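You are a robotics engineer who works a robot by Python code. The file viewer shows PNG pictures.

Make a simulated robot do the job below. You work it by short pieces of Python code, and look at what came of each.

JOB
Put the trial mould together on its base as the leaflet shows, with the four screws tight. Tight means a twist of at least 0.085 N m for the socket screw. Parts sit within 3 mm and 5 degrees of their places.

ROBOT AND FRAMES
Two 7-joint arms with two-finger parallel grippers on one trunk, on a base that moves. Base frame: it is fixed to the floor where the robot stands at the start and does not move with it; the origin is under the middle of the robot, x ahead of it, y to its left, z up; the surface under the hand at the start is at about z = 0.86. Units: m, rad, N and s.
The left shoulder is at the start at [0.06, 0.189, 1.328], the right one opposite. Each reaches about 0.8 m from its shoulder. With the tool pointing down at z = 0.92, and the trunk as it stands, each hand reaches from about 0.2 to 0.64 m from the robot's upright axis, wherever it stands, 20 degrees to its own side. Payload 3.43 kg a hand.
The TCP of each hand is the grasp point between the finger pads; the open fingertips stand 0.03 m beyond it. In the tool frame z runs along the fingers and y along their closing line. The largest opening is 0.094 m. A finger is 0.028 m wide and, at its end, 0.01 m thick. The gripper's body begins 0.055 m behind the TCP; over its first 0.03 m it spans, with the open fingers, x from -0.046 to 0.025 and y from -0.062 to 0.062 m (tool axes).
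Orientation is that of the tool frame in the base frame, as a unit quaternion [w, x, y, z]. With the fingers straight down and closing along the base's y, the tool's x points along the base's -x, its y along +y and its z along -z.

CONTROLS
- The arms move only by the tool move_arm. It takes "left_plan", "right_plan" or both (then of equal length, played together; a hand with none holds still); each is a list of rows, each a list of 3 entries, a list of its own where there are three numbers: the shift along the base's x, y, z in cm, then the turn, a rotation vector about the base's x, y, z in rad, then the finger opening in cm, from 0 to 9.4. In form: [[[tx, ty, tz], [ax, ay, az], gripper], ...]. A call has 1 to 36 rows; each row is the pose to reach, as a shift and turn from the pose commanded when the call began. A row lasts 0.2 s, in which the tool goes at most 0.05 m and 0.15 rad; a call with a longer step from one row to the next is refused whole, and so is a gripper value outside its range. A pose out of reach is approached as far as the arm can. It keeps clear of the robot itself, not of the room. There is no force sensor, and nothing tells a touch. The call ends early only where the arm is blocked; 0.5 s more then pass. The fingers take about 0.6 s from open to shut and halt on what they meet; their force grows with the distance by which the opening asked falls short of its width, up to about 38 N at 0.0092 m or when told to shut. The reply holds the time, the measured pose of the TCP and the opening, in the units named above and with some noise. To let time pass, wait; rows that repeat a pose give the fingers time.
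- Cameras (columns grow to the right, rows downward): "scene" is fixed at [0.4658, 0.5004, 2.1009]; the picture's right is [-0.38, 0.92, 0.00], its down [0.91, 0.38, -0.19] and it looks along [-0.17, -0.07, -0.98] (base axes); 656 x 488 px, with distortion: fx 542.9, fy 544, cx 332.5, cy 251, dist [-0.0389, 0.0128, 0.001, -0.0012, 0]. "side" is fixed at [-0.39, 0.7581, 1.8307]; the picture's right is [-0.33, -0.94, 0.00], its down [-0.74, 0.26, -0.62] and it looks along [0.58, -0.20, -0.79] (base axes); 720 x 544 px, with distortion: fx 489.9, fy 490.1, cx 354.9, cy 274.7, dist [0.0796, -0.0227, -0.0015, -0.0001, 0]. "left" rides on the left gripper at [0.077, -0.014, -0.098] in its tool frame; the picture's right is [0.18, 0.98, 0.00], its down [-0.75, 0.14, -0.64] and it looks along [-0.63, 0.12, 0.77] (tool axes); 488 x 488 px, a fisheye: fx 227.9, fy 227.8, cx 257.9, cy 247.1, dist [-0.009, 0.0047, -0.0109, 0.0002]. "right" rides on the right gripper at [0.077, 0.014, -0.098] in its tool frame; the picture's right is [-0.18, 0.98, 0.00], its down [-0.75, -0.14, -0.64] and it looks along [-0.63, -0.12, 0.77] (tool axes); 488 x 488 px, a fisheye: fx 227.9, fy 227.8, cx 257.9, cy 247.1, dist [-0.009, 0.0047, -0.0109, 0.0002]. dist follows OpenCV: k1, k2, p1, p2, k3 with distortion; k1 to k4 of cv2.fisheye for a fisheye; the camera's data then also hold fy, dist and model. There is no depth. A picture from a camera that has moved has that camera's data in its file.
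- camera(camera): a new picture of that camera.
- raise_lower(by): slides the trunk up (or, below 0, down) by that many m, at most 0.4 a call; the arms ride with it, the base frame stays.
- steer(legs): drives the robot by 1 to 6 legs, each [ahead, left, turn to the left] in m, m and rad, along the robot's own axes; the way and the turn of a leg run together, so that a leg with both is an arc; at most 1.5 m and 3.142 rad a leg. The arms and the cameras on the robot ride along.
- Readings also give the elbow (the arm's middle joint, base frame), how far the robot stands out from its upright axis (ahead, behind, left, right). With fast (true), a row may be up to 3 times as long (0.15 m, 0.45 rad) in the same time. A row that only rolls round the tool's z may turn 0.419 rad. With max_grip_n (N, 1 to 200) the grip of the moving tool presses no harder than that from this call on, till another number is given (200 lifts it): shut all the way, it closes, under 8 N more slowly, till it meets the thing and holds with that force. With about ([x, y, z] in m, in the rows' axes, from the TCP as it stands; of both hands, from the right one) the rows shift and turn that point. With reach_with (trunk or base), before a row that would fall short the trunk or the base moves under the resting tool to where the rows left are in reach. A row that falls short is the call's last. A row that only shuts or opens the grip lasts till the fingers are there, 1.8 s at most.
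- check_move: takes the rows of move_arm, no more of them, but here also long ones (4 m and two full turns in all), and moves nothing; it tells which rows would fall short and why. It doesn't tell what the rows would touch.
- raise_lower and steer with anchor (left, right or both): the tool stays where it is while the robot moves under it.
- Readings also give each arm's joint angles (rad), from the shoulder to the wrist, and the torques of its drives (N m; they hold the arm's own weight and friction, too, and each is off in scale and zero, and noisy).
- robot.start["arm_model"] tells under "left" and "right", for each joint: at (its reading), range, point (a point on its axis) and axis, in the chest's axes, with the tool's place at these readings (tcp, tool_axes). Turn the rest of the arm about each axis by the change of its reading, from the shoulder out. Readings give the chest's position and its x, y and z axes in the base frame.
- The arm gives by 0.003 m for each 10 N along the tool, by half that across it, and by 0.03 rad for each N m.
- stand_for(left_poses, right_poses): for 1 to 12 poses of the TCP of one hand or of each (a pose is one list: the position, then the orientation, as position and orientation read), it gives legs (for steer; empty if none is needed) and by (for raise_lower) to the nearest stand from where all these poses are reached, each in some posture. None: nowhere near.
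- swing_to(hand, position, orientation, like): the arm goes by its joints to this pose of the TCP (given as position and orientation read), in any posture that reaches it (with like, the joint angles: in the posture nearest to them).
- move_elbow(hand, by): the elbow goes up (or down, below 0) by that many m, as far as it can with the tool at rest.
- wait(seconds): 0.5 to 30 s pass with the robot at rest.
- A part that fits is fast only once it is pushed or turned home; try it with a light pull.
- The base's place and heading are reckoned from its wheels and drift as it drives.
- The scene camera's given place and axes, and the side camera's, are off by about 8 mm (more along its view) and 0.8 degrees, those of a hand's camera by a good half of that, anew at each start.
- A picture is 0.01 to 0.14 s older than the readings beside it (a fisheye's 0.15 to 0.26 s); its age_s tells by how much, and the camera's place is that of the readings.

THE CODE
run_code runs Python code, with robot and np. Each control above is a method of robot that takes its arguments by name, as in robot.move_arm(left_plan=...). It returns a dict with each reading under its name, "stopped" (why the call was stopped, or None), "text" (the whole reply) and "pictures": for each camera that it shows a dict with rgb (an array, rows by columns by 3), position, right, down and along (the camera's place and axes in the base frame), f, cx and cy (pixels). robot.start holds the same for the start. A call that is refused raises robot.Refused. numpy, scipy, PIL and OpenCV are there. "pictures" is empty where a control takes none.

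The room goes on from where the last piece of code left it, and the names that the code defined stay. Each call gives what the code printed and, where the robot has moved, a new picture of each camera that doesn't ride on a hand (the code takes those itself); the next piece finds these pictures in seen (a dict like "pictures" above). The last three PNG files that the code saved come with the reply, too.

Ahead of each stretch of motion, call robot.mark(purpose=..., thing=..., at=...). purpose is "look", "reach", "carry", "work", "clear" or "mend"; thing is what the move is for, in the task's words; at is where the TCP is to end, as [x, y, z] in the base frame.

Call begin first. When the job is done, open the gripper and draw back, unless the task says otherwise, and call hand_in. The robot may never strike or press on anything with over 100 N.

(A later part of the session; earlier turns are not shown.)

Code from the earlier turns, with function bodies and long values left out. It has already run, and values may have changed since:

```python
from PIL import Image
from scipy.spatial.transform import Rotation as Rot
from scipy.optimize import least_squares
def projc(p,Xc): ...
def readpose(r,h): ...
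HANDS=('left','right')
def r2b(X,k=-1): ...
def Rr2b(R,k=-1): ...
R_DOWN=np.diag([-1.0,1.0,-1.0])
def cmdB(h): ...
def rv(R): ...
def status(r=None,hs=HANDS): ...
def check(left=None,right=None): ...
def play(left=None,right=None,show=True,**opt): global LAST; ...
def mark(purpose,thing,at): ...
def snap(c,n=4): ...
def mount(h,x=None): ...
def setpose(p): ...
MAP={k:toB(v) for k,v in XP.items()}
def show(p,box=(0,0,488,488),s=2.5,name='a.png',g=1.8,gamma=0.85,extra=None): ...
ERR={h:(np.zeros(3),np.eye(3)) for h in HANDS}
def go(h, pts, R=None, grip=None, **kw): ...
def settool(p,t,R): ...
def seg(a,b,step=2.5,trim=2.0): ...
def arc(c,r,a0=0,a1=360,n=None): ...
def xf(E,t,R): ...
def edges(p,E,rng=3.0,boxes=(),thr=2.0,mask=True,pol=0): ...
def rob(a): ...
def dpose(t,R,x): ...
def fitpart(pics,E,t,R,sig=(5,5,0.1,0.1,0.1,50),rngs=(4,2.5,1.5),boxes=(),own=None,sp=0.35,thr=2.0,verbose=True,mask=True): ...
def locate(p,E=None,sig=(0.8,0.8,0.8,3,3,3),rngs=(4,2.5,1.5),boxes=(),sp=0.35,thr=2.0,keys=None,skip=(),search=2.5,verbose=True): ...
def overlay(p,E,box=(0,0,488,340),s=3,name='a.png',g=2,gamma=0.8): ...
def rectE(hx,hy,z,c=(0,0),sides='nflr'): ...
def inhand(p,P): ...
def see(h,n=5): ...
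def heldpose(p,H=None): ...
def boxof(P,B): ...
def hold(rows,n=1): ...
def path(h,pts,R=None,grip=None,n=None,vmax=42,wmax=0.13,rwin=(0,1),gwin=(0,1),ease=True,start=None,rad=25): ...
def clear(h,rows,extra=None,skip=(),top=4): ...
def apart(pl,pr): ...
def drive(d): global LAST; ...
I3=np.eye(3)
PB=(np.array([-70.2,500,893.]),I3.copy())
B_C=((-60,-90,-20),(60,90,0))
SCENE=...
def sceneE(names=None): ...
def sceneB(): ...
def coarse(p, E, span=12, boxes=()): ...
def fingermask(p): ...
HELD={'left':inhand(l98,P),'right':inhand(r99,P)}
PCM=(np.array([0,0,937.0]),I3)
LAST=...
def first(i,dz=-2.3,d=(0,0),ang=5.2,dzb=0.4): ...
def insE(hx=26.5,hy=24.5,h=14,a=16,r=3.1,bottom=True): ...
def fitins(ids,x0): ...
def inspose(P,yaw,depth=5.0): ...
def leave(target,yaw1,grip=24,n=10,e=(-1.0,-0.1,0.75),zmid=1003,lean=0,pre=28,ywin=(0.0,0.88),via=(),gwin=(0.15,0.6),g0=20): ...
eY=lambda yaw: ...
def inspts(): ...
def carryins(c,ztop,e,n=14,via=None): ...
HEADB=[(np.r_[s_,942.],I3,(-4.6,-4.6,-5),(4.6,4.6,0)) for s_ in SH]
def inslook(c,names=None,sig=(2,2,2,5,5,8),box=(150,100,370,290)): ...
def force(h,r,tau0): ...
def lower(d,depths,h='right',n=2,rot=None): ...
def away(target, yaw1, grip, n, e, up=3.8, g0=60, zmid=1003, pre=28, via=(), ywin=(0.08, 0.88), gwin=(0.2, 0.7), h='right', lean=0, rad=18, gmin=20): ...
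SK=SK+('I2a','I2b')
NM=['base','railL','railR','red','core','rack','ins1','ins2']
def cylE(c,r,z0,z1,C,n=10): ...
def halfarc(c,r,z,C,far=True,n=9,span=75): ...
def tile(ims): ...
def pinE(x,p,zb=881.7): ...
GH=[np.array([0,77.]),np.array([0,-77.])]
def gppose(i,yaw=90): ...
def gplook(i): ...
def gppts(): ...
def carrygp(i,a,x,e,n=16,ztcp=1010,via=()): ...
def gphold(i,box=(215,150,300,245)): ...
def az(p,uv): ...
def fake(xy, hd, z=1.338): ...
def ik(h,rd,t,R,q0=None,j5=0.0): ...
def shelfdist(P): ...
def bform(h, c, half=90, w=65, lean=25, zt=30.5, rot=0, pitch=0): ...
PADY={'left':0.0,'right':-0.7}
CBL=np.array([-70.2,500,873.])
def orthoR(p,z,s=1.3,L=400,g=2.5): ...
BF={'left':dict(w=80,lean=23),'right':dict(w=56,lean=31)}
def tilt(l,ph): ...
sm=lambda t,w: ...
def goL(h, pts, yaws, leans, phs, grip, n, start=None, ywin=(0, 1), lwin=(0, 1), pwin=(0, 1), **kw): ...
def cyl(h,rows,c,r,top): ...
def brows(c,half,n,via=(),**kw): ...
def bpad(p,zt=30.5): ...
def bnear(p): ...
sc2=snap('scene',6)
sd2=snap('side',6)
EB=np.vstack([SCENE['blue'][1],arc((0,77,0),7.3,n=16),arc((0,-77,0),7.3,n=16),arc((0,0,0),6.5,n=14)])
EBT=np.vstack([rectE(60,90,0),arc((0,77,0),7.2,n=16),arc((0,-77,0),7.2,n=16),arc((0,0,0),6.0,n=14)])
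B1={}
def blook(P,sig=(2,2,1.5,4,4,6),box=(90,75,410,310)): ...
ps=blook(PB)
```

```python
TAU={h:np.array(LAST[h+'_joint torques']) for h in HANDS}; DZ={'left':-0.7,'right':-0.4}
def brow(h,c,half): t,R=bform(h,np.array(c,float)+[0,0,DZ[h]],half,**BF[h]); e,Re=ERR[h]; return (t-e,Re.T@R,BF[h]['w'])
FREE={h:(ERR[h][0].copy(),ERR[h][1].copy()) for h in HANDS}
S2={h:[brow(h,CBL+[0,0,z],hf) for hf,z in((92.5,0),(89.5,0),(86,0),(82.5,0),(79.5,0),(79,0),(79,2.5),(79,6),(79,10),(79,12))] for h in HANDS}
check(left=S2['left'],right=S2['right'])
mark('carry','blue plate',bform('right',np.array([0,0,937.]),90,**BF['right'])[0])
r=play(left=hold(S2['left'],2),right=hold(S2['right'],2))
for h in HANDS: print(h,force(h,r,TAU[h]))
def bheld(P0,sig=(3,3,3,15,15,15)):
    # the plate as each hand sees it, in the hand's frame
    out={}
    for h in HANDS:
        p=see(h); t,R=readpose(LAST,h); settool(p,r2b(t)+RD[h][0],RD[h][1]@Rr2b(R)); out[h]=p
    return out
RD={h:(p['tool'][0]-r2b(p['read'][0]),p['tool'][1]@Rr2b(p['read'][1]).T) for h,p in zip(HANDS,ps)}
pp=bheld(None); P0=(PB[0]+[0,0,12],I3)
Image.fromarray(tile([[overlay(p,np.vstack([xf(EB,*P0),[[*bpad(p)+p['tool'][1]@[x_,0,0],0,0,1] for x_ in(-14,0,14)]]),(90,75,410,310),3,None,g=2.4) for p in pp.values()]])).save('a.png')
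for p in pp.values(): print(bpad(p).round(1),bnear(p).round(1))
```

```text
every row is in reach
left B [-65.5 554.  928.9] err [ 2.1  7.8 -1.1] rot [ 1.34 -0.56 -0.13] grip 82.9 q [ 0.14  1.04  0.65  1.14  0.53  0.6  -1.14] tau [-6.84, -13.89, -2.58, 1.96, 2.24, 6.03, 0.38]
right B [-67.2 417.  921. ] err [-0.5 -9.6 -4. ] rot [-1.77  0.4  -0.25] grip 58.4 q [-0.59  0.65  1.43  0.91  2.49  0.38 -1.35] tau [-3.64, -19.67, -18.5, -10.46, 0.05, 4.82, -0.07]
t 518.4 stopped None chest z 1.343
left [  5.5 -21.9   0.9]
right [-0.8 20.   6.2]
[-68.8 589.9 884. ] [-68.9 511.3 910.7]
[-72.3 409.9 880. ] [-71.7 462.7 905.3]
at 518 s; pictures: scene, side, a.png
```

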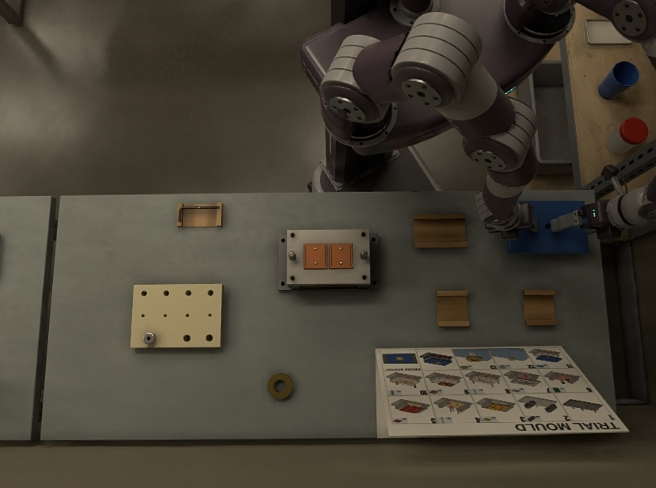

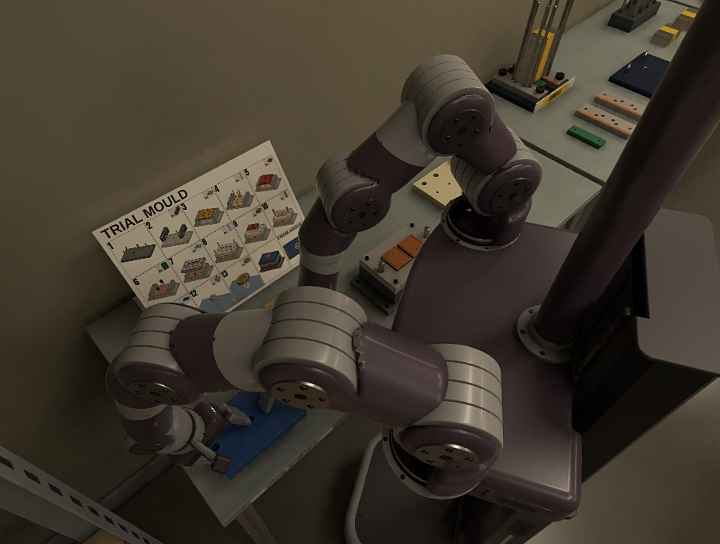

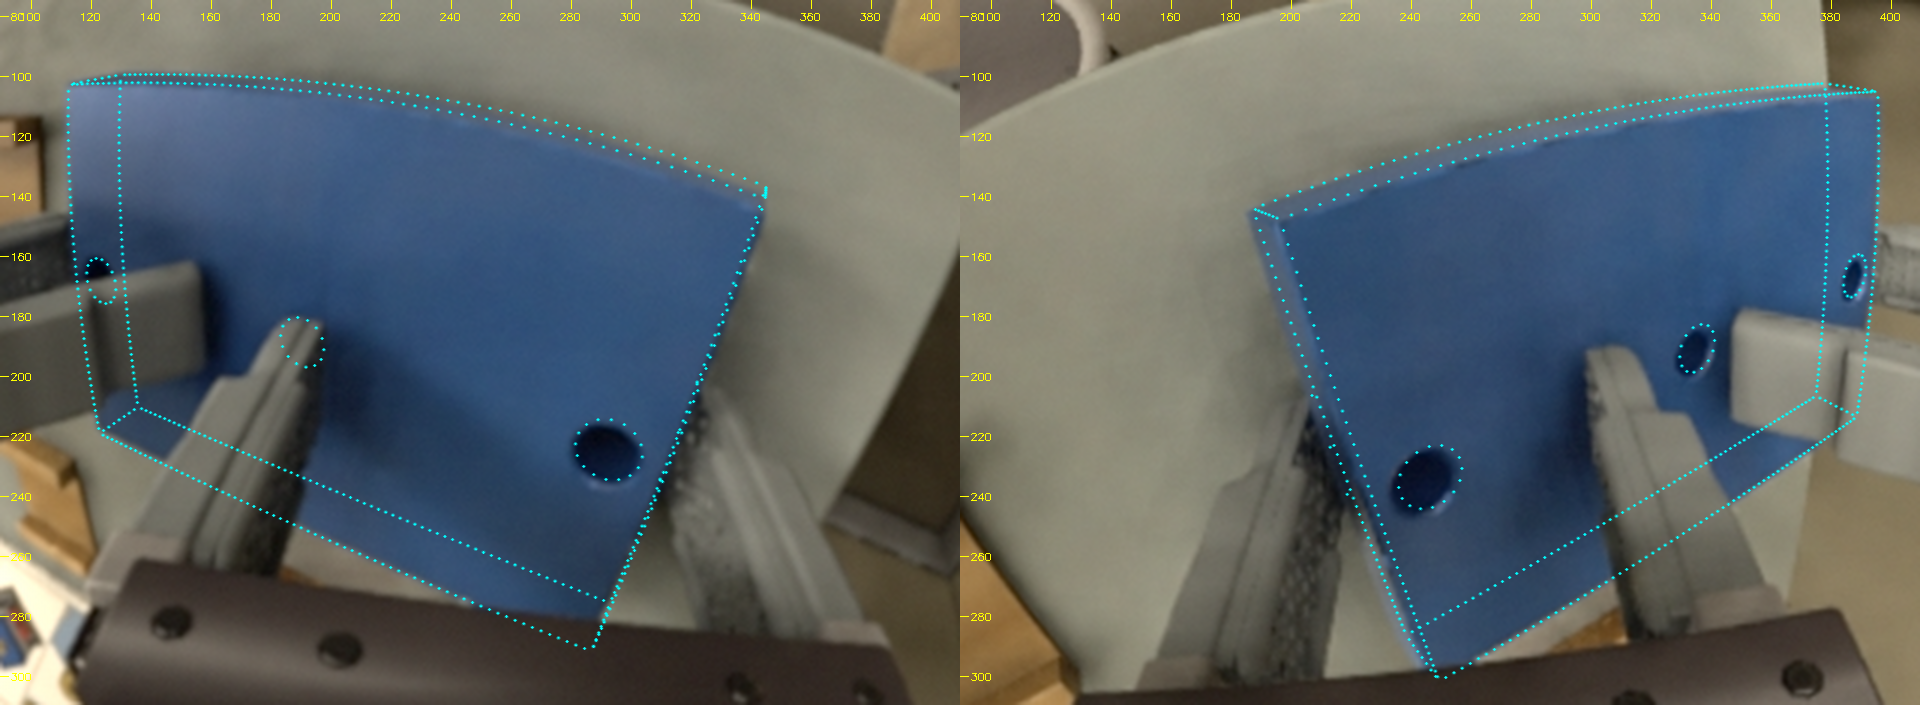

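```python
B_B=SCENE['blue'][2]
def bfit(pp,P0,sig=(3,3,3,20,20,20),show_=True,extra=None,box=(90,75,410,310)):
    out={}
    for h,p in pp.items():
        t,R=pp[other(h)]['tool']; sg=1 if h=='left' else -1; w=pp[other(h)]['grip']/2
        ob=[(t,R,(-17,w-3 if sg>0 else -w-17,-60),(17,w+17 if sg>0 else -w+3,36))]
        P=fitpart([p],EBT,*P0,sig=sig,rngs=(6,4,2.5,1.5),own=B_B,boxes=ob); out[h]=P; H=inhand(p,P); HELD[h]=H
        e=H[0]+H[1]@[0,sg*90,-20]; print(h,'plate',P[0].round(2),np.degrees(rv(P[1])).round(2),'edge in hand',e.round(1),'pad y',round(sg*p['grip']/2+PADY[h],1),'near tip over top',((bnear(p)-P[0])@P[1])[2].round(1))
    if show_: Image.fromarray(tile([[overlay(p,xf(EB,*out[h]) if extra is None else np.vstack([xf(EB,*out[h]),extra]),box,3 if box[2]-box[0]<330 else 2,None,g=2.4) for h,p in pp.items()]])).save('a.png')
    return out
other=lambda h:'left' if h=='right' else 'right'
PP=bfit(pp,P0)
sc3=snap('scene',6); setpose(sc3); sd3=snap('side',6); setpose(sd3)
Image.fromarray(tile([[show(sc2,(490,180,610,270),7,None,g=2.2),show(sc3,(490,180,610,270),7,None,g=2.2)],[show(sd2,(190,390,320,495),6,None,g=2.2),show(sd3,(190,390,320,495),6,None,g=2.2)]])).save('b.png')
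```

```text
fit [ -2.02  -0.66   1.16   9.24  -2.74 -11.44] +- [0.09 0.11 0.28 3.76 3.97 1.45] n [155] med 0.23
left plate [-72.22 499.34 906.16] [ 0.53 -0.16 -0.66] edge in hand [ 2.3 40.  27.9] pad y 41.5 near tip over top 4.5
fit [ 0.93 -2.13  0.2   3.46 10.62 -8.37] +- [0.1  0.12 0.19 2.25 3.14 1.28] n [200] med 0.17
right plate [-69.27 497.87 905.2 ] [ 0.2   0.61 -0.48] edge in hand [ -2.  -29.2  25.3] pad y -29.9 near tip over top 0.2
at 518 s; pictures: a.png, b.png
```

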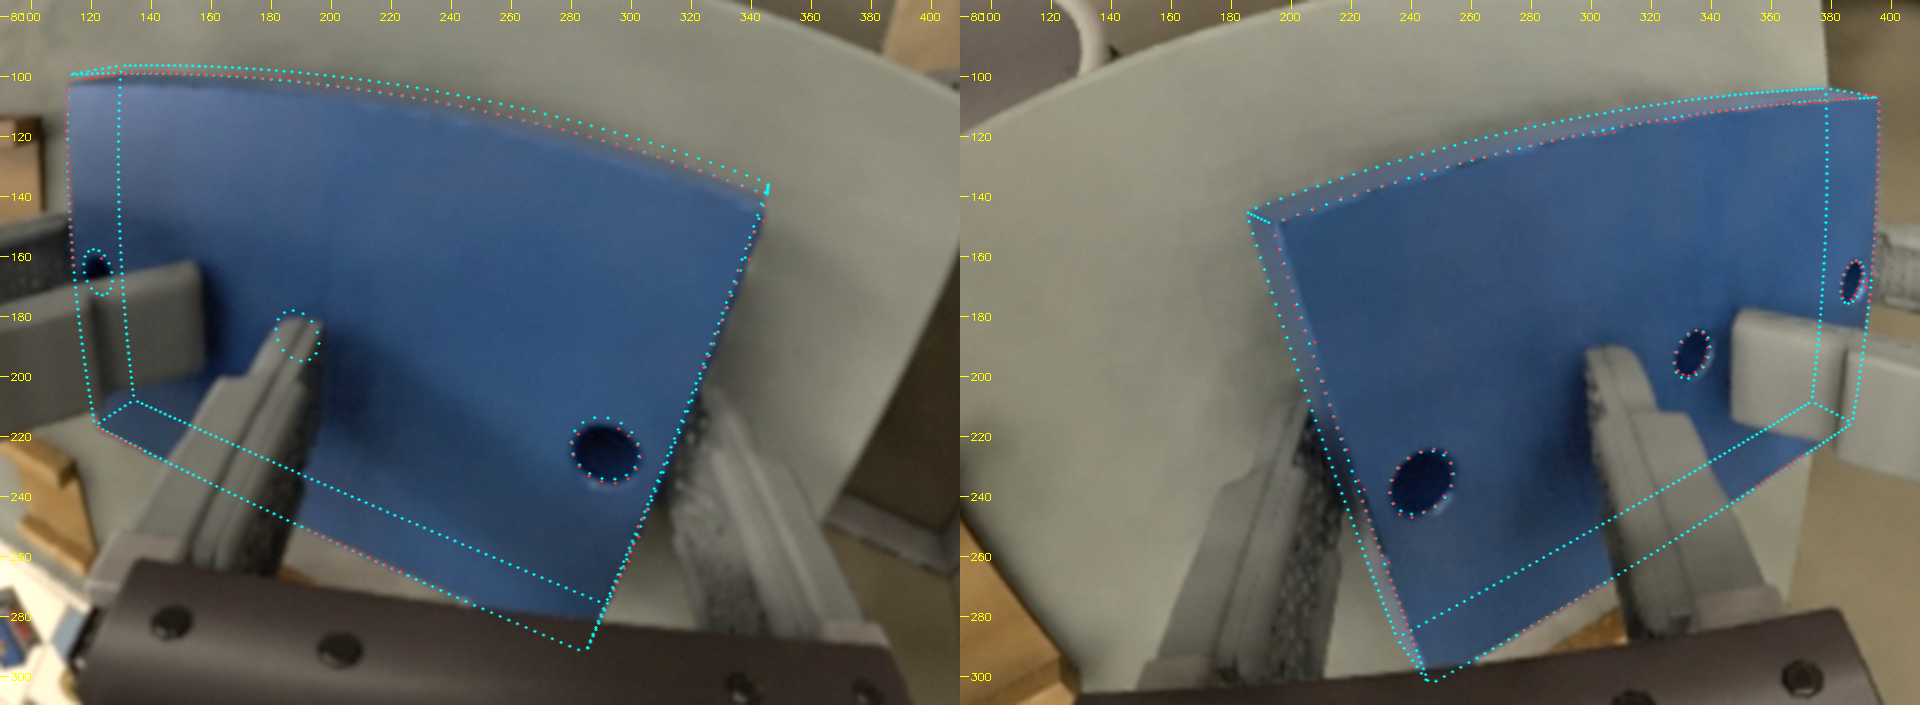

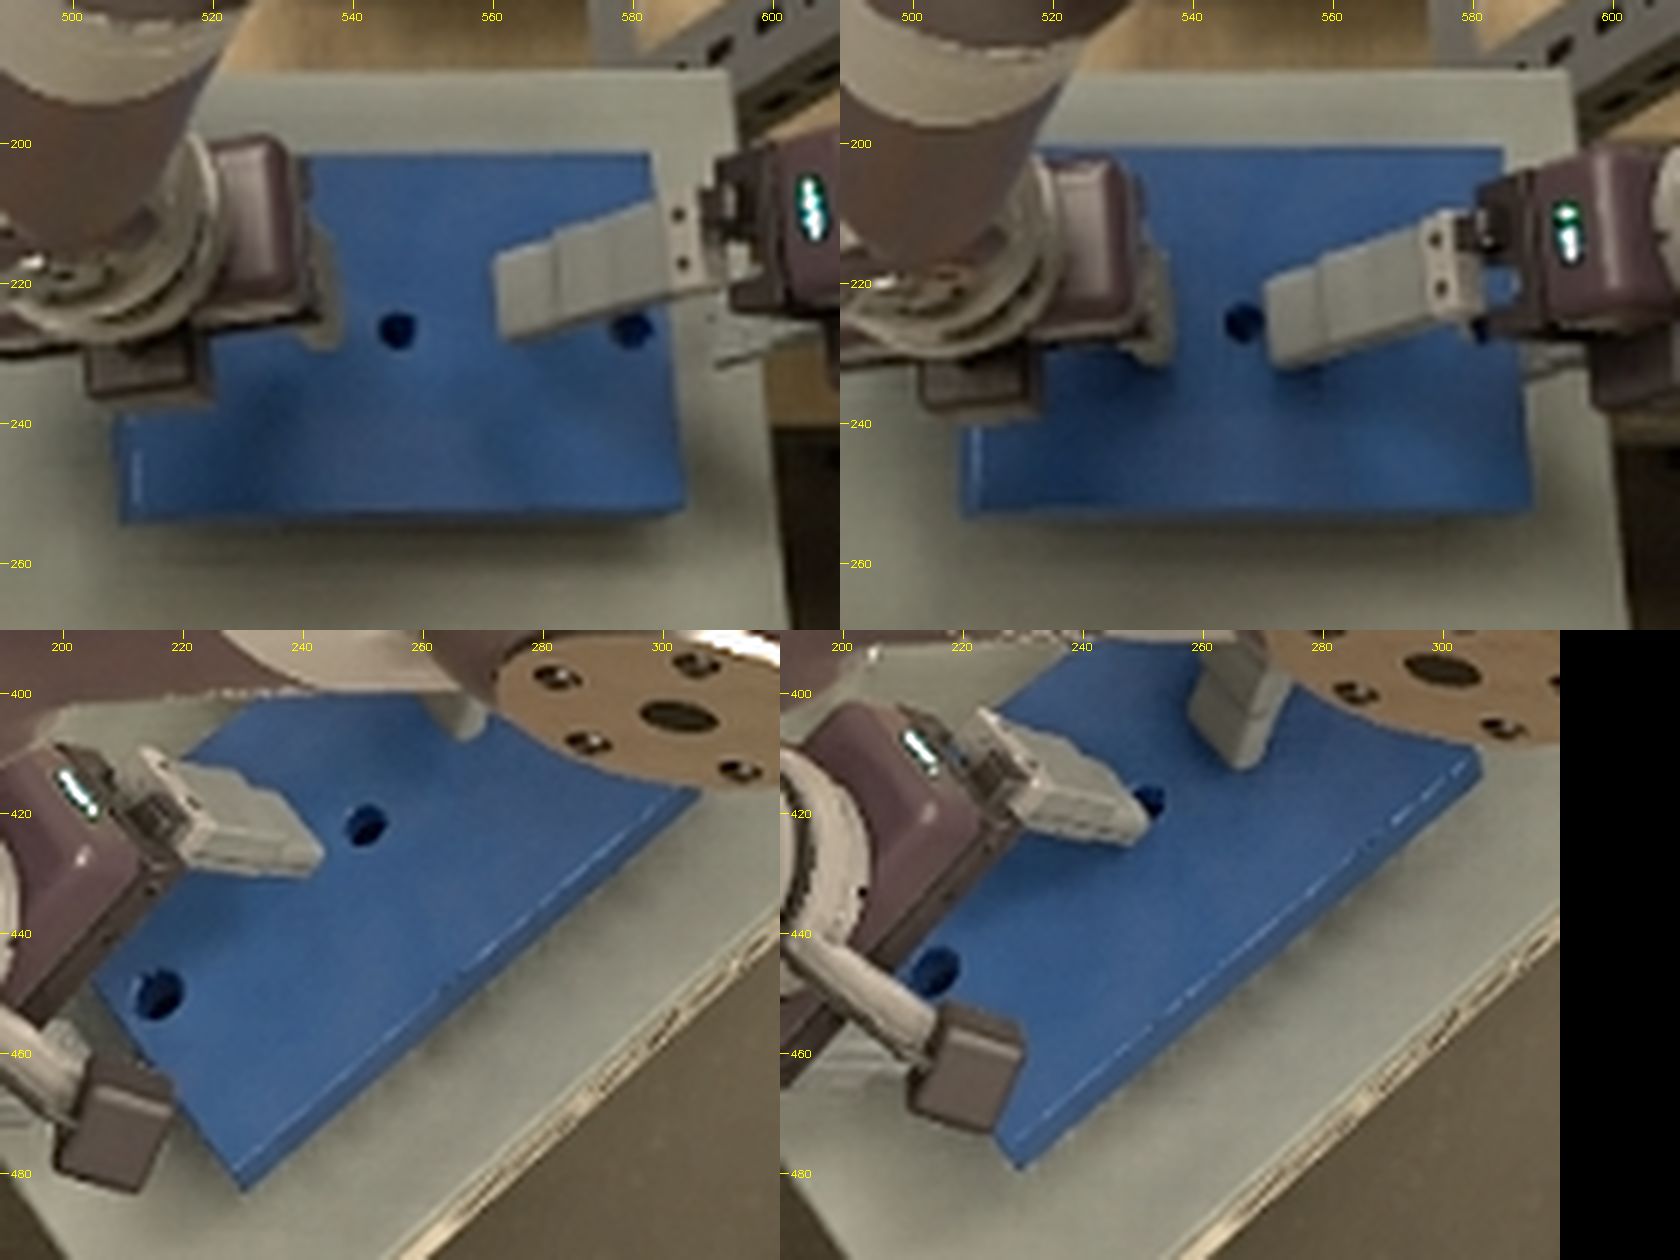

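```python
def bmove(ds,n,rad=25,hands=HANDS):
    return {h:path(h,cmdB(h)[0]+np.array(ds,float),None,None,n=n,rad=rad) for h in hands}
M=bmove([[0,0,35],[47,-108,102]],16,rad=30); check(left=M['left'],right=M['right']); apart(M['left'],M['right'])
r=play(left=hold(M['left']),right=hold(M['right']))
for h in HANDS: print(h,'grip',LAST[h+'_gripper_width'])
pp=bheld(None); PP=bfit(pp,heldpose(pp['right']),sig=(2,2,2,15,15,15))
```

```text
every row is in reach
hands apart 8.9 2
left B [ -19.1  444.3 1031.6] err [ 1.4  6.2 -0.4] rot [ 2.08 -0.53 -0.41] grip 83.9 q [-0.16  0.68  0.69  1.41  0.64  0.59 -0.94] tau [-9.91, -15.05, -5.0, 0.15, 3.59, 6.52, 0.3]
right B [ -21.4  308.2 1023. ] err [ -1.7 -10.4  -4. ] rot [-1.98  0.47 -0.34] grip 59.4 q [-0.21  0.09  1.47  1.48  2.12  0.45 -1.36] tau [-5.41, -14.23, -17.4, -9.39, 0.08, 6.06, -0.21]
t 521.9 stopped None chest z 1.3424
left grip 0.0839
right grip 0.0594
fit [-2.78  2.21  2.31  6.97 -1.18 -8.02] +- [0.09 0.11 0.29 4.39 4.   1.39] n [154] med 0.18
left plate [ -26.11  391.17 1009.22] [ 0.39  0.62 -1.03] edge in hand [ 2.4 40.9 27.7] pad y 42.0 near tip over top 3.7
fit [-0.03 -0.41  0.28 -0.09  8.15  0.63] +- [0.1  0.12 0.19 2.29 3.19 1.3 ] n [203] med 0.15
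right plate [ -23.36  388.54 1007.2 ] [-0.02  1.15 -0.54] edge in hand [ -1.9 -29.4  24.8] pad y -30.4 near tip over top 0.1
at 522 s; pictures: scene, side, a.png
```

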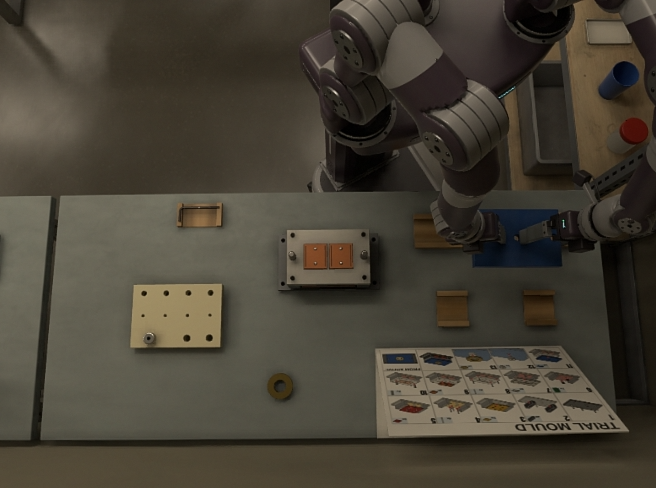

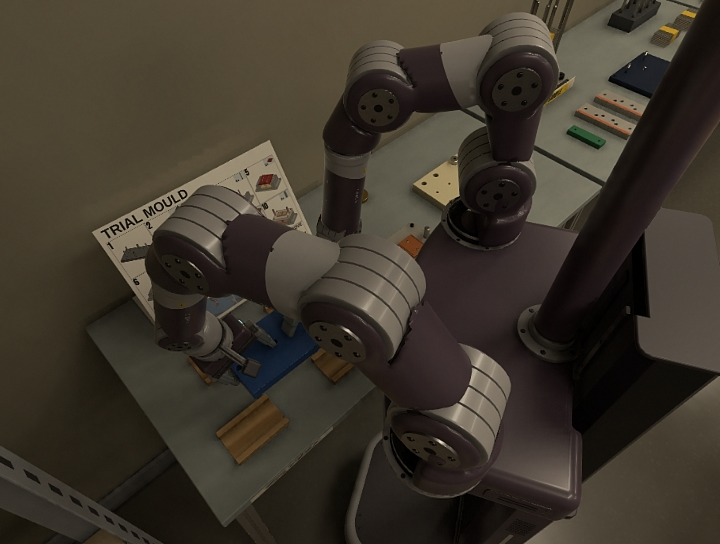

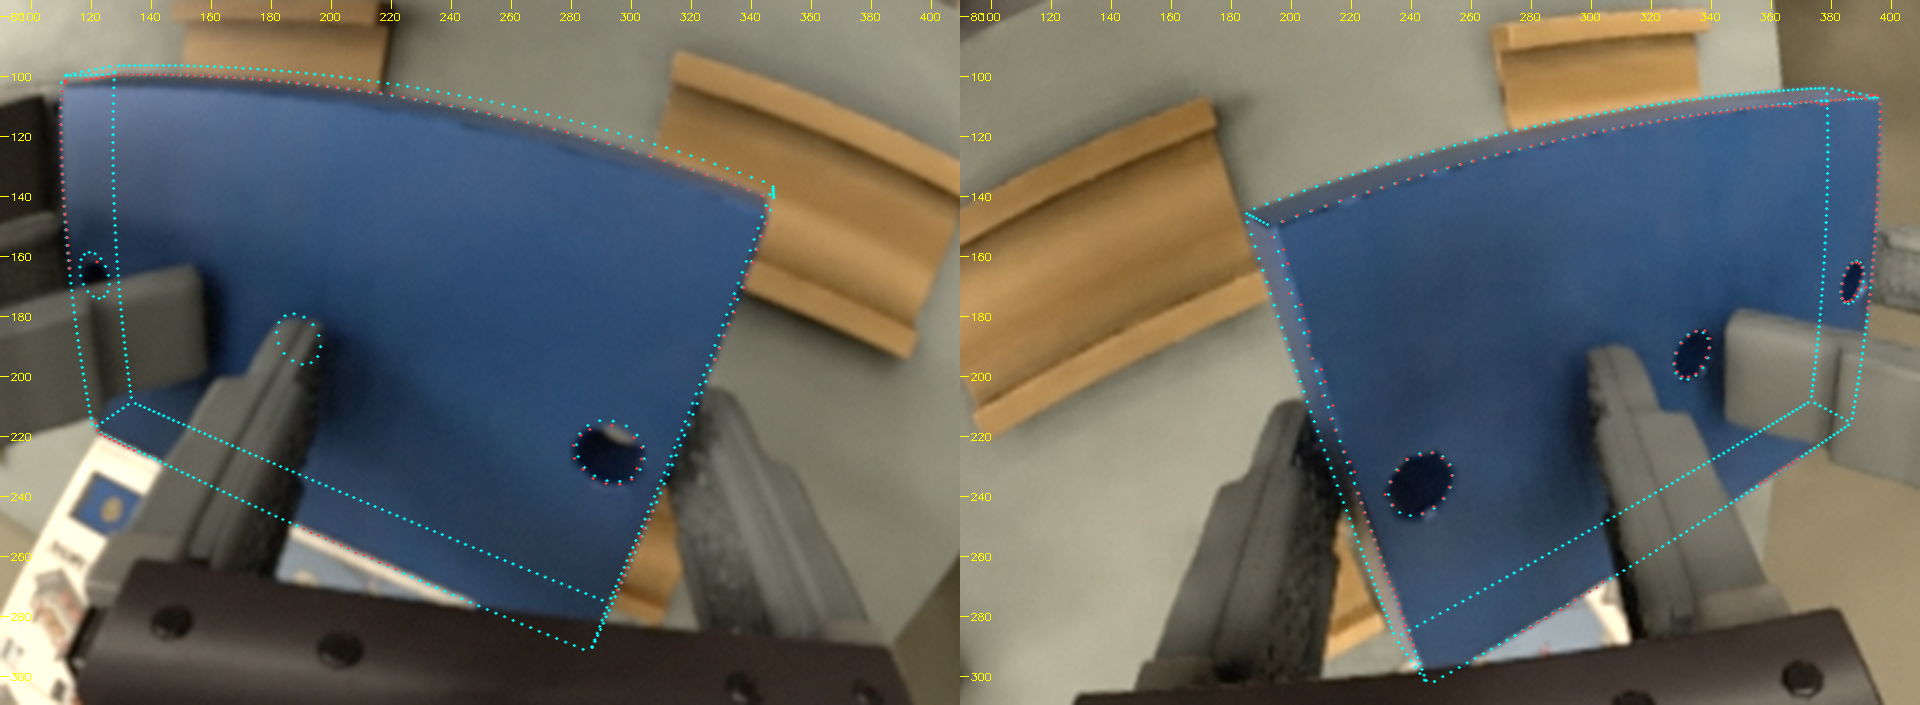

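```python
PRE={h:(pp[h]['tool'][0].copy(),pp[h]['tool'][1].copy()) for h in HANDS}
drive((23.5,-390)); LAST=robot.wait(seconds=0.5); status(LAST)
def guideE(C):
    return np.vstack([np.vstack([cylE(g_,6.5,940,963,C,8)]) for g_ in GH])
def blocate(Pb,search=0,sig=(3,3,2,6,6,8),init=None):
    pp={}
    for h in HANDS:
        p=see(h); settool(p,*init[h]); hb=[(Pb[0],Pb[1],np.array(B_B[0])-2,np.array(B_B[1])+2)]+sceneB()+HEADB
        t,R=init[other(h)]; hb+=[(t,R,(-17,-60,-120),(17,60,36))]
        E=sceneE(NM)
        if search: coarse(p,E,span=search,boxes=hb)
        locate(p,E,sig=sig,boxes=hb,skip=SK); pp[h]=p
    return pp
sv=dict(ERR)
init={h:(PRE[h][0]+[23.5,-388.5,0],PRE[h][1]) for h in HANDS}
pp=blocate((np.array([0,0,1007.]),I3),search=8,init=init)
Image.fromarray(tile([[overlay(p,sceneE(NM),(0,0,488,340),2,None,g=2.0) for p in pp.values()]])).save('a.png')
```

```text
robot (array([-319.9314, -204.9361]), np.float64(30.305177103981173)) None
left B [   6.    53.9 1032.1] err [ 2.3 -2.5  0.1] rot [ 2.08 -0.53 -0.41] grip 83.9 q [-0.16  0.68  0.69  1.41  0.64  0.59 -0.94] tau [-10.57, -16.16, -4.89, 0.58, 3.66, 6.46, 0.29]
right B [   3.9  -81.9 1024.3] err [ -0.7 -18.7  -2.7] rot [-1.99  0.41 -0.12] grip 59.4 q [-0.2   0.09  1.47  1.48  2.12  0.45 -1.36] tau [-5.66, -14.28, -17.41, -8.95, 0.1, 6.04, -0.19]
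t 536.0 stopped None chest z 1.3423
left B [   6.1   52.  1031.7] err [ 2.3 -4.4 -0.3] rot [ 2.08 -0.53 -0.41] grip 83.9 q [-0.16  0.68  0.69  1.41  0.64  0.59 -0.94] tau [-10.34, -15.54, -4.97, 0.43, 3.53, 6.59, 0.34]
right B [   2.6  -82.6 1024.1] err [ -2.  -19.5  -2.9] rot [-1.99  0.41 -0.12] grip 59.4 q [-0.2   0.09  1.47  1.48  2.12  0.45 -1.36] tau [-5.61, -13.8, -17.77, -9.32, 0.01, 6.03, -0.18]
t 536.5 stopped None chest z 1.3424
coarse (np.float64(-8.0), np.float64(6.0))
left 219 moved [ 0.34 -1.98  0.82 -2.35 22.9  13.35] +- [0.4  0.64 1.18 3.37 3.   1.29] {} edges 320 0.43
   tool [  -6.83   68.4  1031.12] [-20.93   0.94   0.67] err [-10.57  12.02  -0.9 ] [31.3 13.4 -7.2]
coarse (np.float64(-1.0), np.float64(0.0))
right 220 moved [ 1.43  0.02 -0.12 -2.84 11.88  2.6 ] +- [0.26 0.27 0.43 2.03 2.13 0.62] {'BH1': [0.3, 0.4]} edges 599 0.34
   tool [  -2.06  -76.39 1023.17] [29.09  1.22 -0.65] err [ -6.69 -13.26  -3.8 ] [-39.8  15.9  -7. ]
at 537 s; pictures: scene, side, a.png
```

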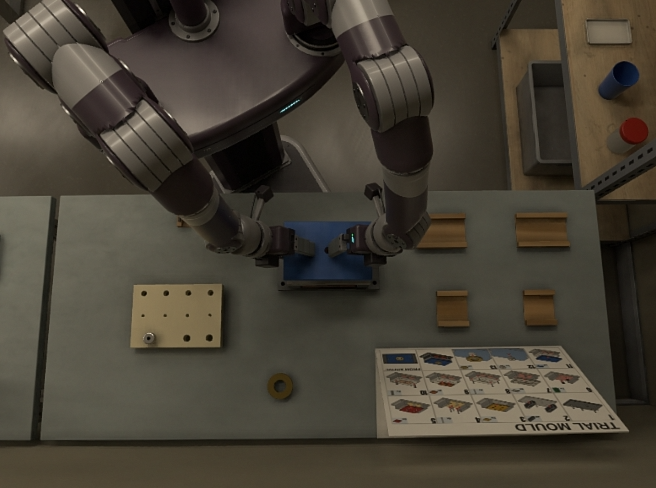

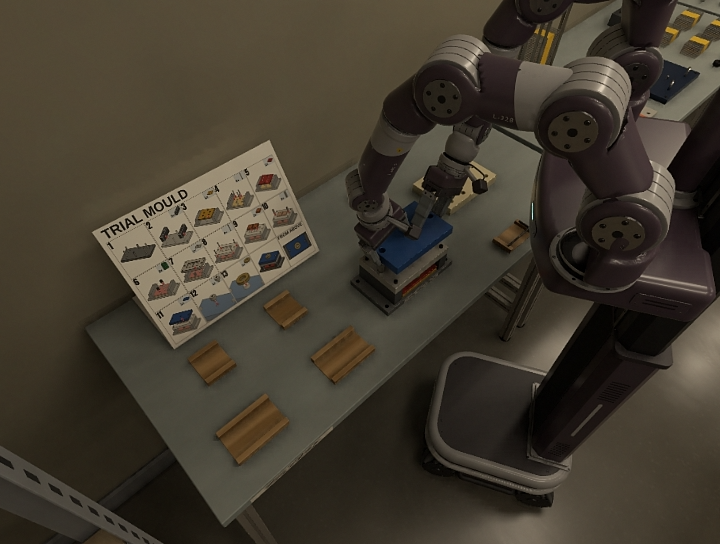

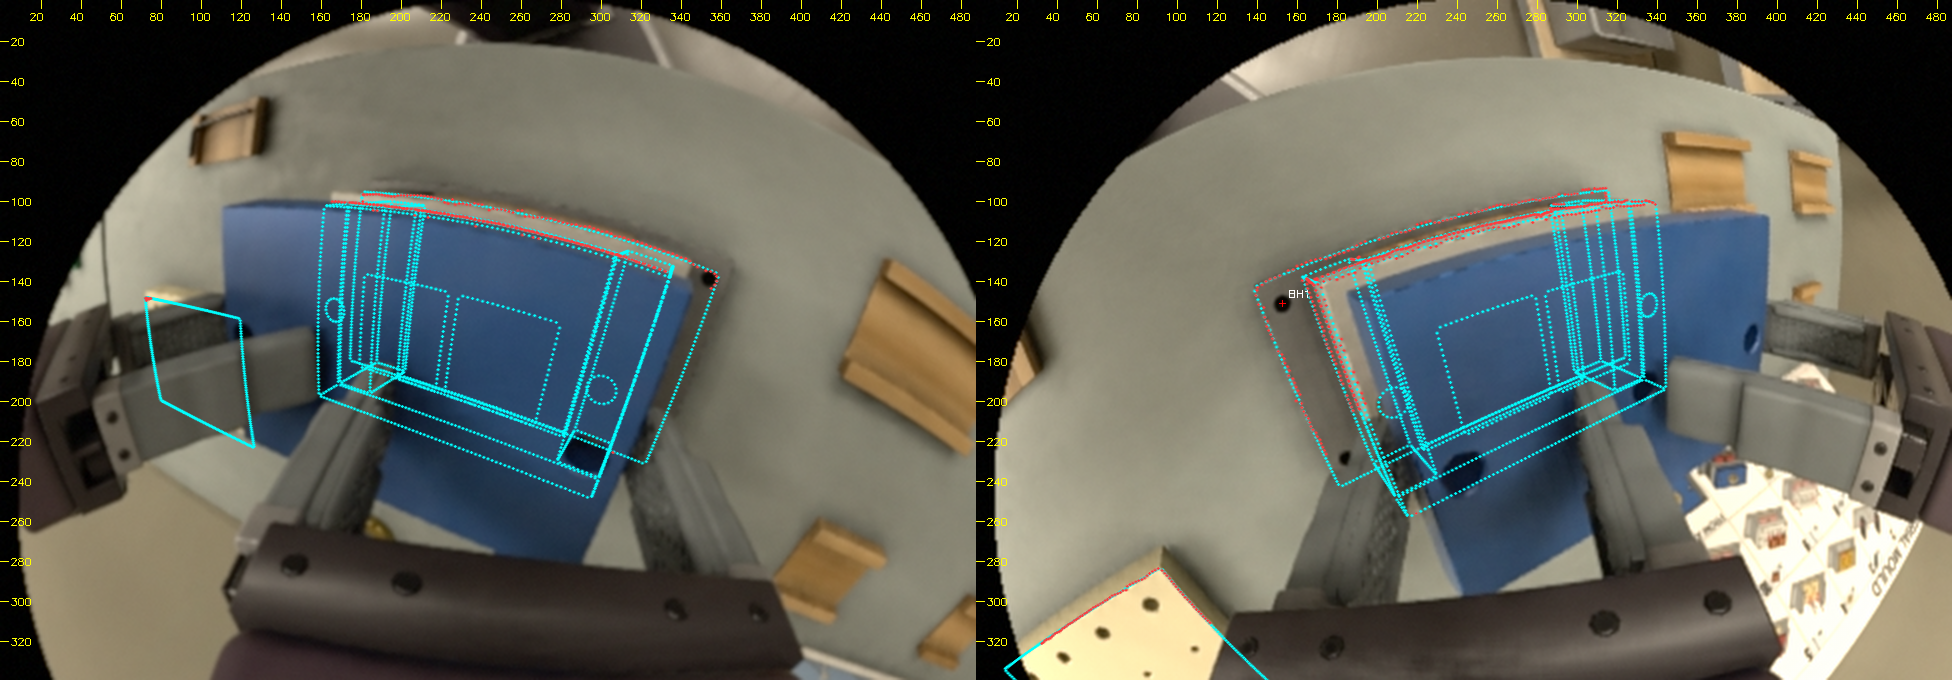

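```python
print({k:MAP[k].round(1) for k in MAP if k.startswith('BH')}); print(np.unique(SCENE['base'][1][:,2]),SCENE['base'][0],SCENE['base'][2])
E_M=np.vstack([xf(rectE(65,115,0,sides='nlr'),SCENE['base'][0][0],SCENE['base'][0][1]),rectE(60,90,937,sides='nlr'),xf(SCENE['rack'][1],*SCENE['rack'][0])])
def blocate(Pb,init,sig=(2,2,2,6,6,8),rngs=(3,2,1.5),pics=None,E=None):
    pp={}
    for h in HANDS:
        p=pics[h] if pics else see(h); settool(p,*init[h]); hb=[(Pb[0],Pb[1],np.array(B_B[0])-2,np.array(B_B[1])+2)]+sceneB()[1:]
        t,R=init[other(h)]; hb+=[(t,R,(-25,-60,-120),(25,60,36))]
        locate(p,E_M if E is None else E,sig=sig,boxes=hb,skip=SK,rngs=rngs,search=4); pp[h]=p
    return pp
print(list(SCENE)[0])
pp=blocate((np.array([0,0,1007.]),I3),init,pics=pp)
Image.fromarray(tile([[overlay(pp['left'],E_M,(150,80,390,240),7,None,g=2.2)],[overlay(pp['right'],E_M,(120,80,360,240),7,None,g=2.2)]])).save('a.png')
```

```text
{'BH1': array([ -49.9, -104. ,  872.2]), 'BH2': array([-49.9, 104. , 872.2]), 'BH3': array([ 50.1, 104. , 872.3]), 'BH4': array([  50. , -103.9,  872.2])}
[0.] (array([  0.    ,   0.    , 872.2064]), array([[1., 0., 0.],
       [0., 1., 0.],
       [0., 0., 1.]])) ((-65, -115, -14), (65, 115, 0))
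blue
left 219 moved [ 0.75 -2.84 -0.51 -2.68  5.46 -0.66] +- [0.33 0.85 1.1  5.04 2.71 1.46] {'BH2': [0.2, -1.2]} edges 184 0.52
   tool [   1.58   61.53 1029.8 ] [-20.95   0.1   -0.3 ] err [-2.16  5.15 -2.22] [ 31.   -4.3 -20.9]
right 220 moved [ 3.5  -0.7   1.14  1.62 27.37  0.12] +- [0.26 0.34 0.41 2.1  2.23 0.78] {'BH1': [-0.0, -0.3]} edges 288 0.34
   tool [   1.    -77.11 1024.42] [29.34  2.06 -1.01] err [ -3.62 -13.98  -2.54] [-35.4  31.4  -9.1]
at 537 s; pictures: none, as the robot has not moved
```

```python
Image.fromarray(tile([[overlay(pp['left'],E_M,(150,80,390,190),8,None,g=2.2)],[overlay(pp['right'],E_M,(120,80,360,190),8,None,g=2.2)]])[:,:1920]).save('a.png')
Image.fromarray(overlay(pp['left'],E_M,(150,80,390,190),8,None,g=2.2)).save('b.png'); Image.fromarray(overlay(pp['right'],E_M,(120,80,360,190),8,None,g=2.2)).save('c.png')
import os; os.remove('a.png')
```

```text
at 537 s; pictures: b.png, c.png
```

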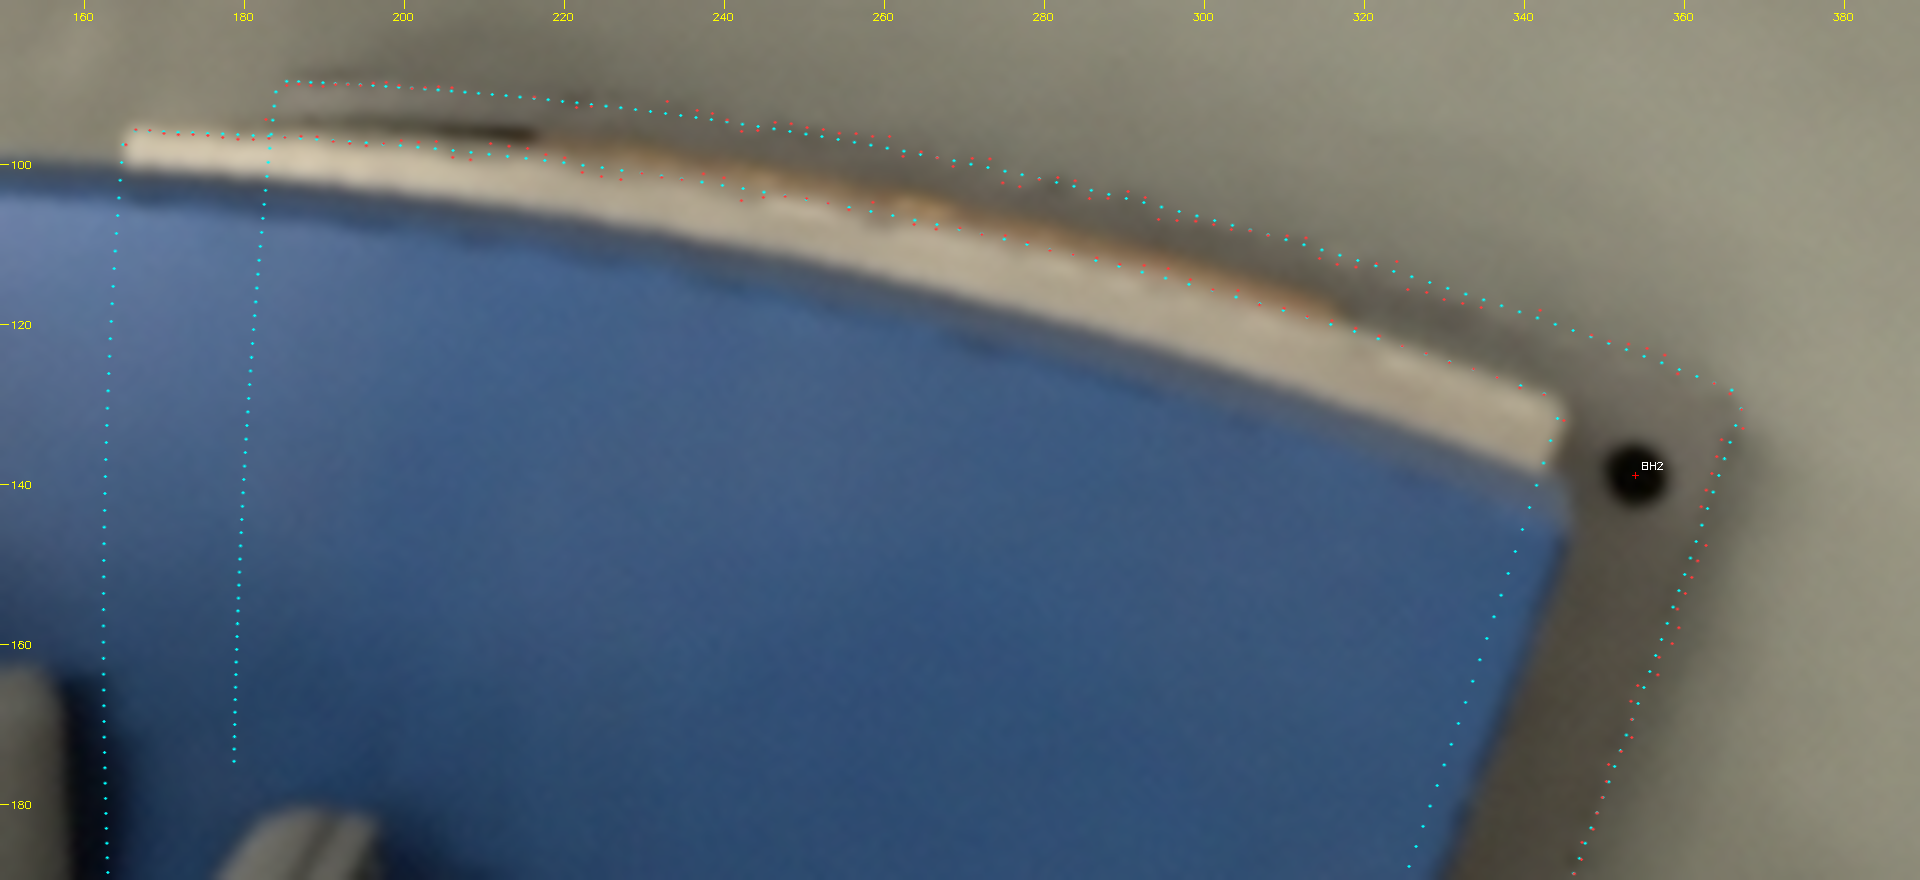

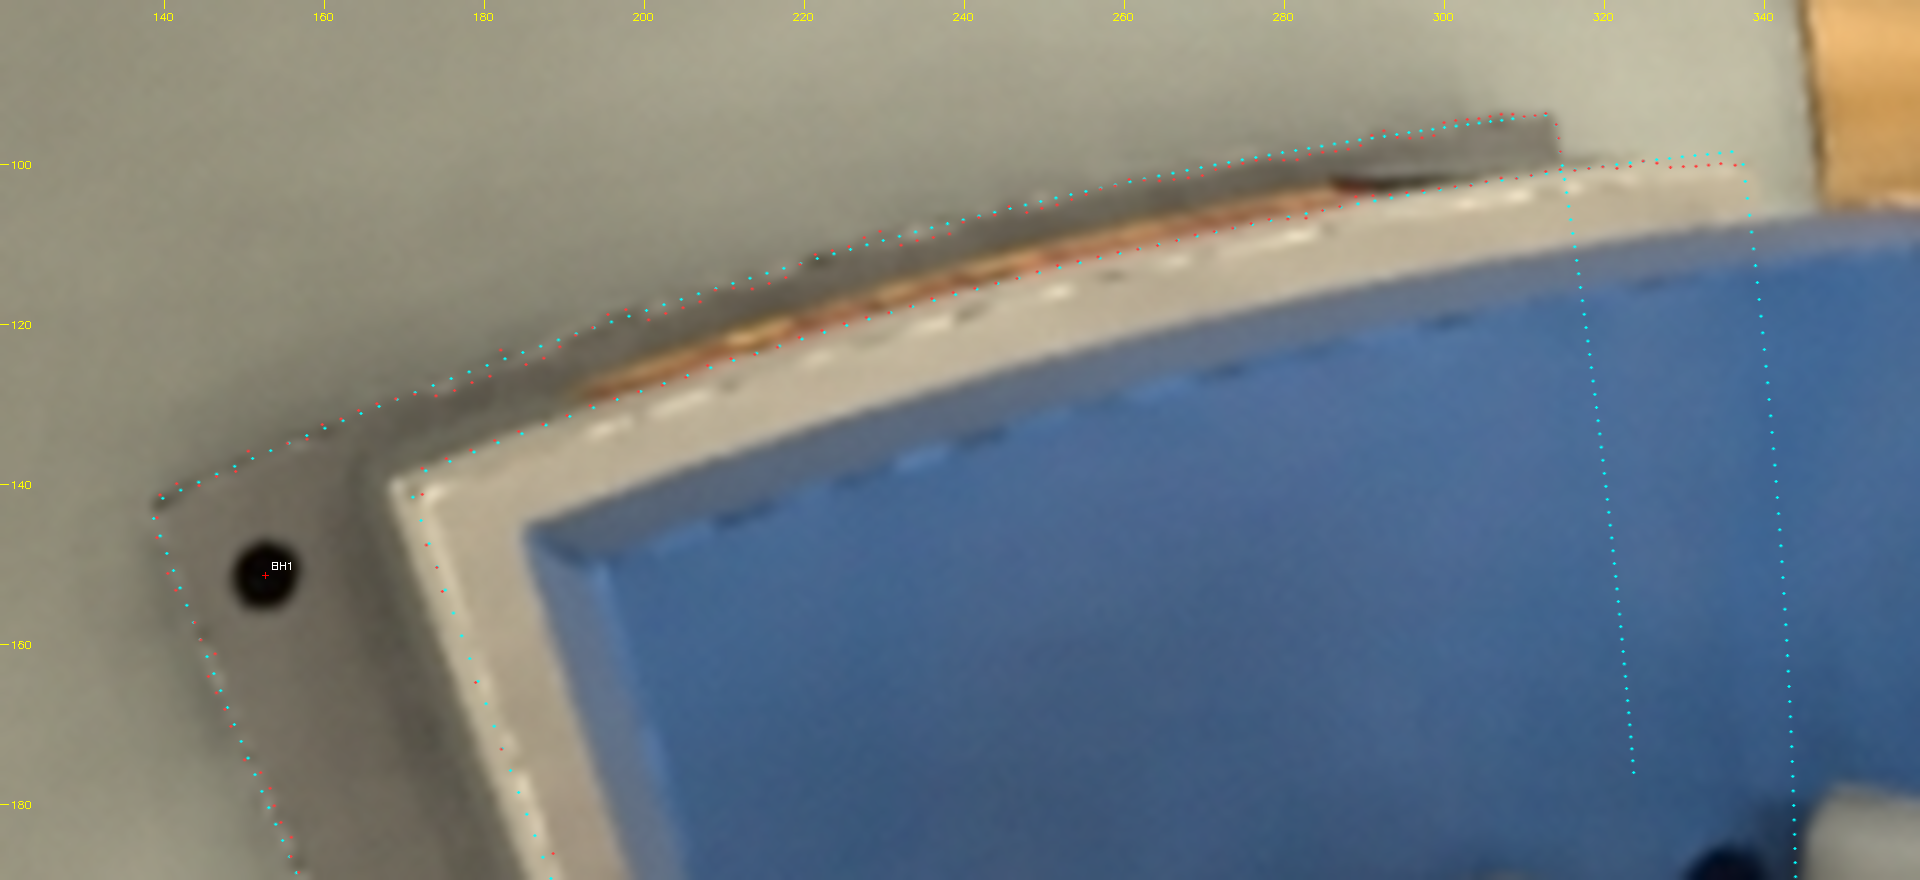

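```python
def silE(P,B,C,trim=1.5):
    t,R=P; lo,hi=np.array(B[0],float),np.array(B[1],float); c=R.T@(C-t); out=[]
    front=lambda ax,s: (c[ax]>hi[ax]) if s else (c[ax]<lo[ax])
    for ax in range(3):
        a,b=[k for k in range(3) if k!=ax]
        for sa in(0,1):
            for sb in(0,1):
                if front(a,sa)!=front(b,sb):
                    p0=np.zeros(3); p0[a]=(lo,hi)[sa][a]; p0[b]=(lo,hi)[sb][b]; p1=p0.copy(); p0[ax]=lo[ax]+trim; p1[ax]=hi[ax]-trim; out.append(seg(p0,p1))
    return np.vstack(out)
HOLES_B=np.vstack([arc((0,77,0),7.1,n=16),arc((0,-77,0),7.1,n=16),arc((0,0,0),5.9,n=14)])
PBASE=SCENE['base'][0]; B_BASE=((-65,-115,-15),(65,115,0))
def mouldE(C):
    E=[xf(silE(PBASE,B_BASE,C),*PBASE),xf(silE(PCM,B_C,C),*PCM),xf(SCENE['rack'][1],*SCENE['rack'][0])]+[arc(MAP[k],4.3,n=12) for k in('BH1','BH2','BH3','BH4')]
    E=np.vstack(E); return E[E[:,2]>800]
def joint(pp,P0,sigt=(2,2,1.2,8,8,10),sigp=(3,3,2,15,15,15),rngs=(4,2.5,1.5,1.2),plate=True):
    T0={h:pp[h]['tool'] for h in HANDS}; x=np.zeros(18); sig=np.r_[sigt,sigt,sigp]; mb=[boxof(PBASE,B_BASE),boxof(PCM,B_C),boxof(*[SCENE['railL'][k] for k in(0,2)]),boxof(*[SCENE['railR'][k] for k in(0,2)])]
    for rng in rngs:
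        P=dpose(*P0,x[12:]); M={}
        for k,h in enumerate(HANDS):
            p=pp[h]; settool(p,*dpose(*T0[h],x[6*k:6*k+6])); p['mask']=fingermask(p); t,R=pp[other(h)]['tool']; w=pp[other(h)]['grip']/2
            ob=[(t,R,(-17,w-3,-60),(17,w+17,37)),(t,R,(-17,-w-17,-60),(17,-w+3,37)),(t,R,(-50,-65,-200),(40,65,-50))]
            Em=mouldE(p['Cc']); Eb=np.vstack([silE(P,B_B,p['Cc']),HOLES_B])
            M[h]=(Em,edges(p,Em,rng,mb+ob+[(P[0],P[1],np.array(B_B[0])-1.2,np.array(B_B[1])+1.2)],2.0),Eb,edges(p,xf(Eb,*P),rng,ob+[boxof(P,B_B)],2.0))
        def f(x,raw=False):
            P=dpose(*P0,x[12:]); r=[]
            for k,h in enumerate(HANDS):
                p=pp[h]; tt,RR=dpose(*T0[h],x[6*k:6*k+6]); tm,Rm=mount(h); Rc=RR@Rm; C=tt+RR@tm; Em,(ok,q,nr),Eb,(ok2,q2,nr2)=M[h]
                r.append(((projc(p,(Em[ok,:3]-C)@Rc)-q[ok])*nr[ok]).sum(1)); r.append(((projc(p,(Eb[ok2,:3]@P[1].T+P[0]-C)@Rc)-q2[ok2])*nr2[ok2]).sum(1))
            return r if raw else np.r_[rob(np.concatenate(r)/(0.35*max(1,rng/2)))*0.5,x/sig]
        s=least_squares(f,x); x=s.x
    P=dpose(*P0,x[12:]); sd_=np.sqrt(np.diag(np.linalg.inv(s.jac.T@s.jac)))
    for k,h in enumerate(HANDS):
        p=pp[h]; settool(p,*dpose(*T0[h],x[6*k:6*k+6])); Em,(ok,q,nr),Eb,(ok2,q2,nr2)=M[h]; p['edgepts']=np.vstack([q[ok],q2[ok2]]); p['E']=np.vstack([Em[ok],xf(Eb[ok2],*P)]); H=inhand(p,P); HELD[h]=H; sg=1 if h=='left' else -1
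        print(h,'moved',x[6*k:6*k+6].round(1),'tool',p['tool'][0].round(1),np.degrees(rv(p['tool'][1]@R_DOWN.T)).round(1),'edge in hand',(H[0]+H[1]@[0,sg*90,-20]).round(1),'pad y',round(sg*p['grip']/2+PADY[h],1),'tip',bpad(p,34.5).round(1),'near over top',((bnear(p)-P[0])@P[1])[2].round(1))
    print('res',[(len(r),np.median(np.abs(r)).round(2)) for r in f(x,True)])
    print('PLATE',P[0].round(2),np.degrees(rv(P[1])).round(2),'+-',sd_[12:].round(2),'holes at underside',[(P[0]+P[1]@[0,y,-20]).round(2).tolist() for y in(77,-77)]); return P
def bshow(pp,box=(100,80,410,300)): Image.fromarray(tile([[overlay(p,p['E'],box,3.1,None,g=2.2) for p in pp.values()]])).save('a.png')
for h in HANDS: settool(pp[h],init[h][0]+([1,-2,0] if h=='left' else [2,-0.5,0.5]),init[h][1])
P=joint(pp,(np.array([1,-1,1007.]),Rot.from_rotvec(np.radians([0,1,-0.6])).as_matrix())); bshow(pp)
```

```text
left moved [-1.5 -0.6 -0.1 -5.9  7.7  9.2] tool [   0.3   61.8 1030.3] [-21.1   0.1   0.3] edge in hand [-0.3 41.3 30.1] pad y 42.0 tip [  0.   88.5 982.9] near over top 5.7
right moved [-1.6  0.3 -0.3 -0.5 10.3  2.2] tool [  -2.1  -76.6 1023.5] [29.2  1.1 -0.6] edge in hand [ -1.9 -29.5  24.4] pad y -30.4 tip [ -3.2 -86.3 978.6] near over top -0.1
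res [(202, np.float64(0.35)), (167, np.float64(0.11)), (315, np.float64(0.24)), (196, np.float64(0.11))]
PLATE [   0.27   -0.41 1007.5 ] [-0.14  1.82 -0.48] +- [0.22 0.24 0.53 2.33 2.79 1.03] holes at underside [[0.27, 76.53, 987.31], [-1.0, -77.46, 987.72]]
at 537 s; pictures: a.png
```

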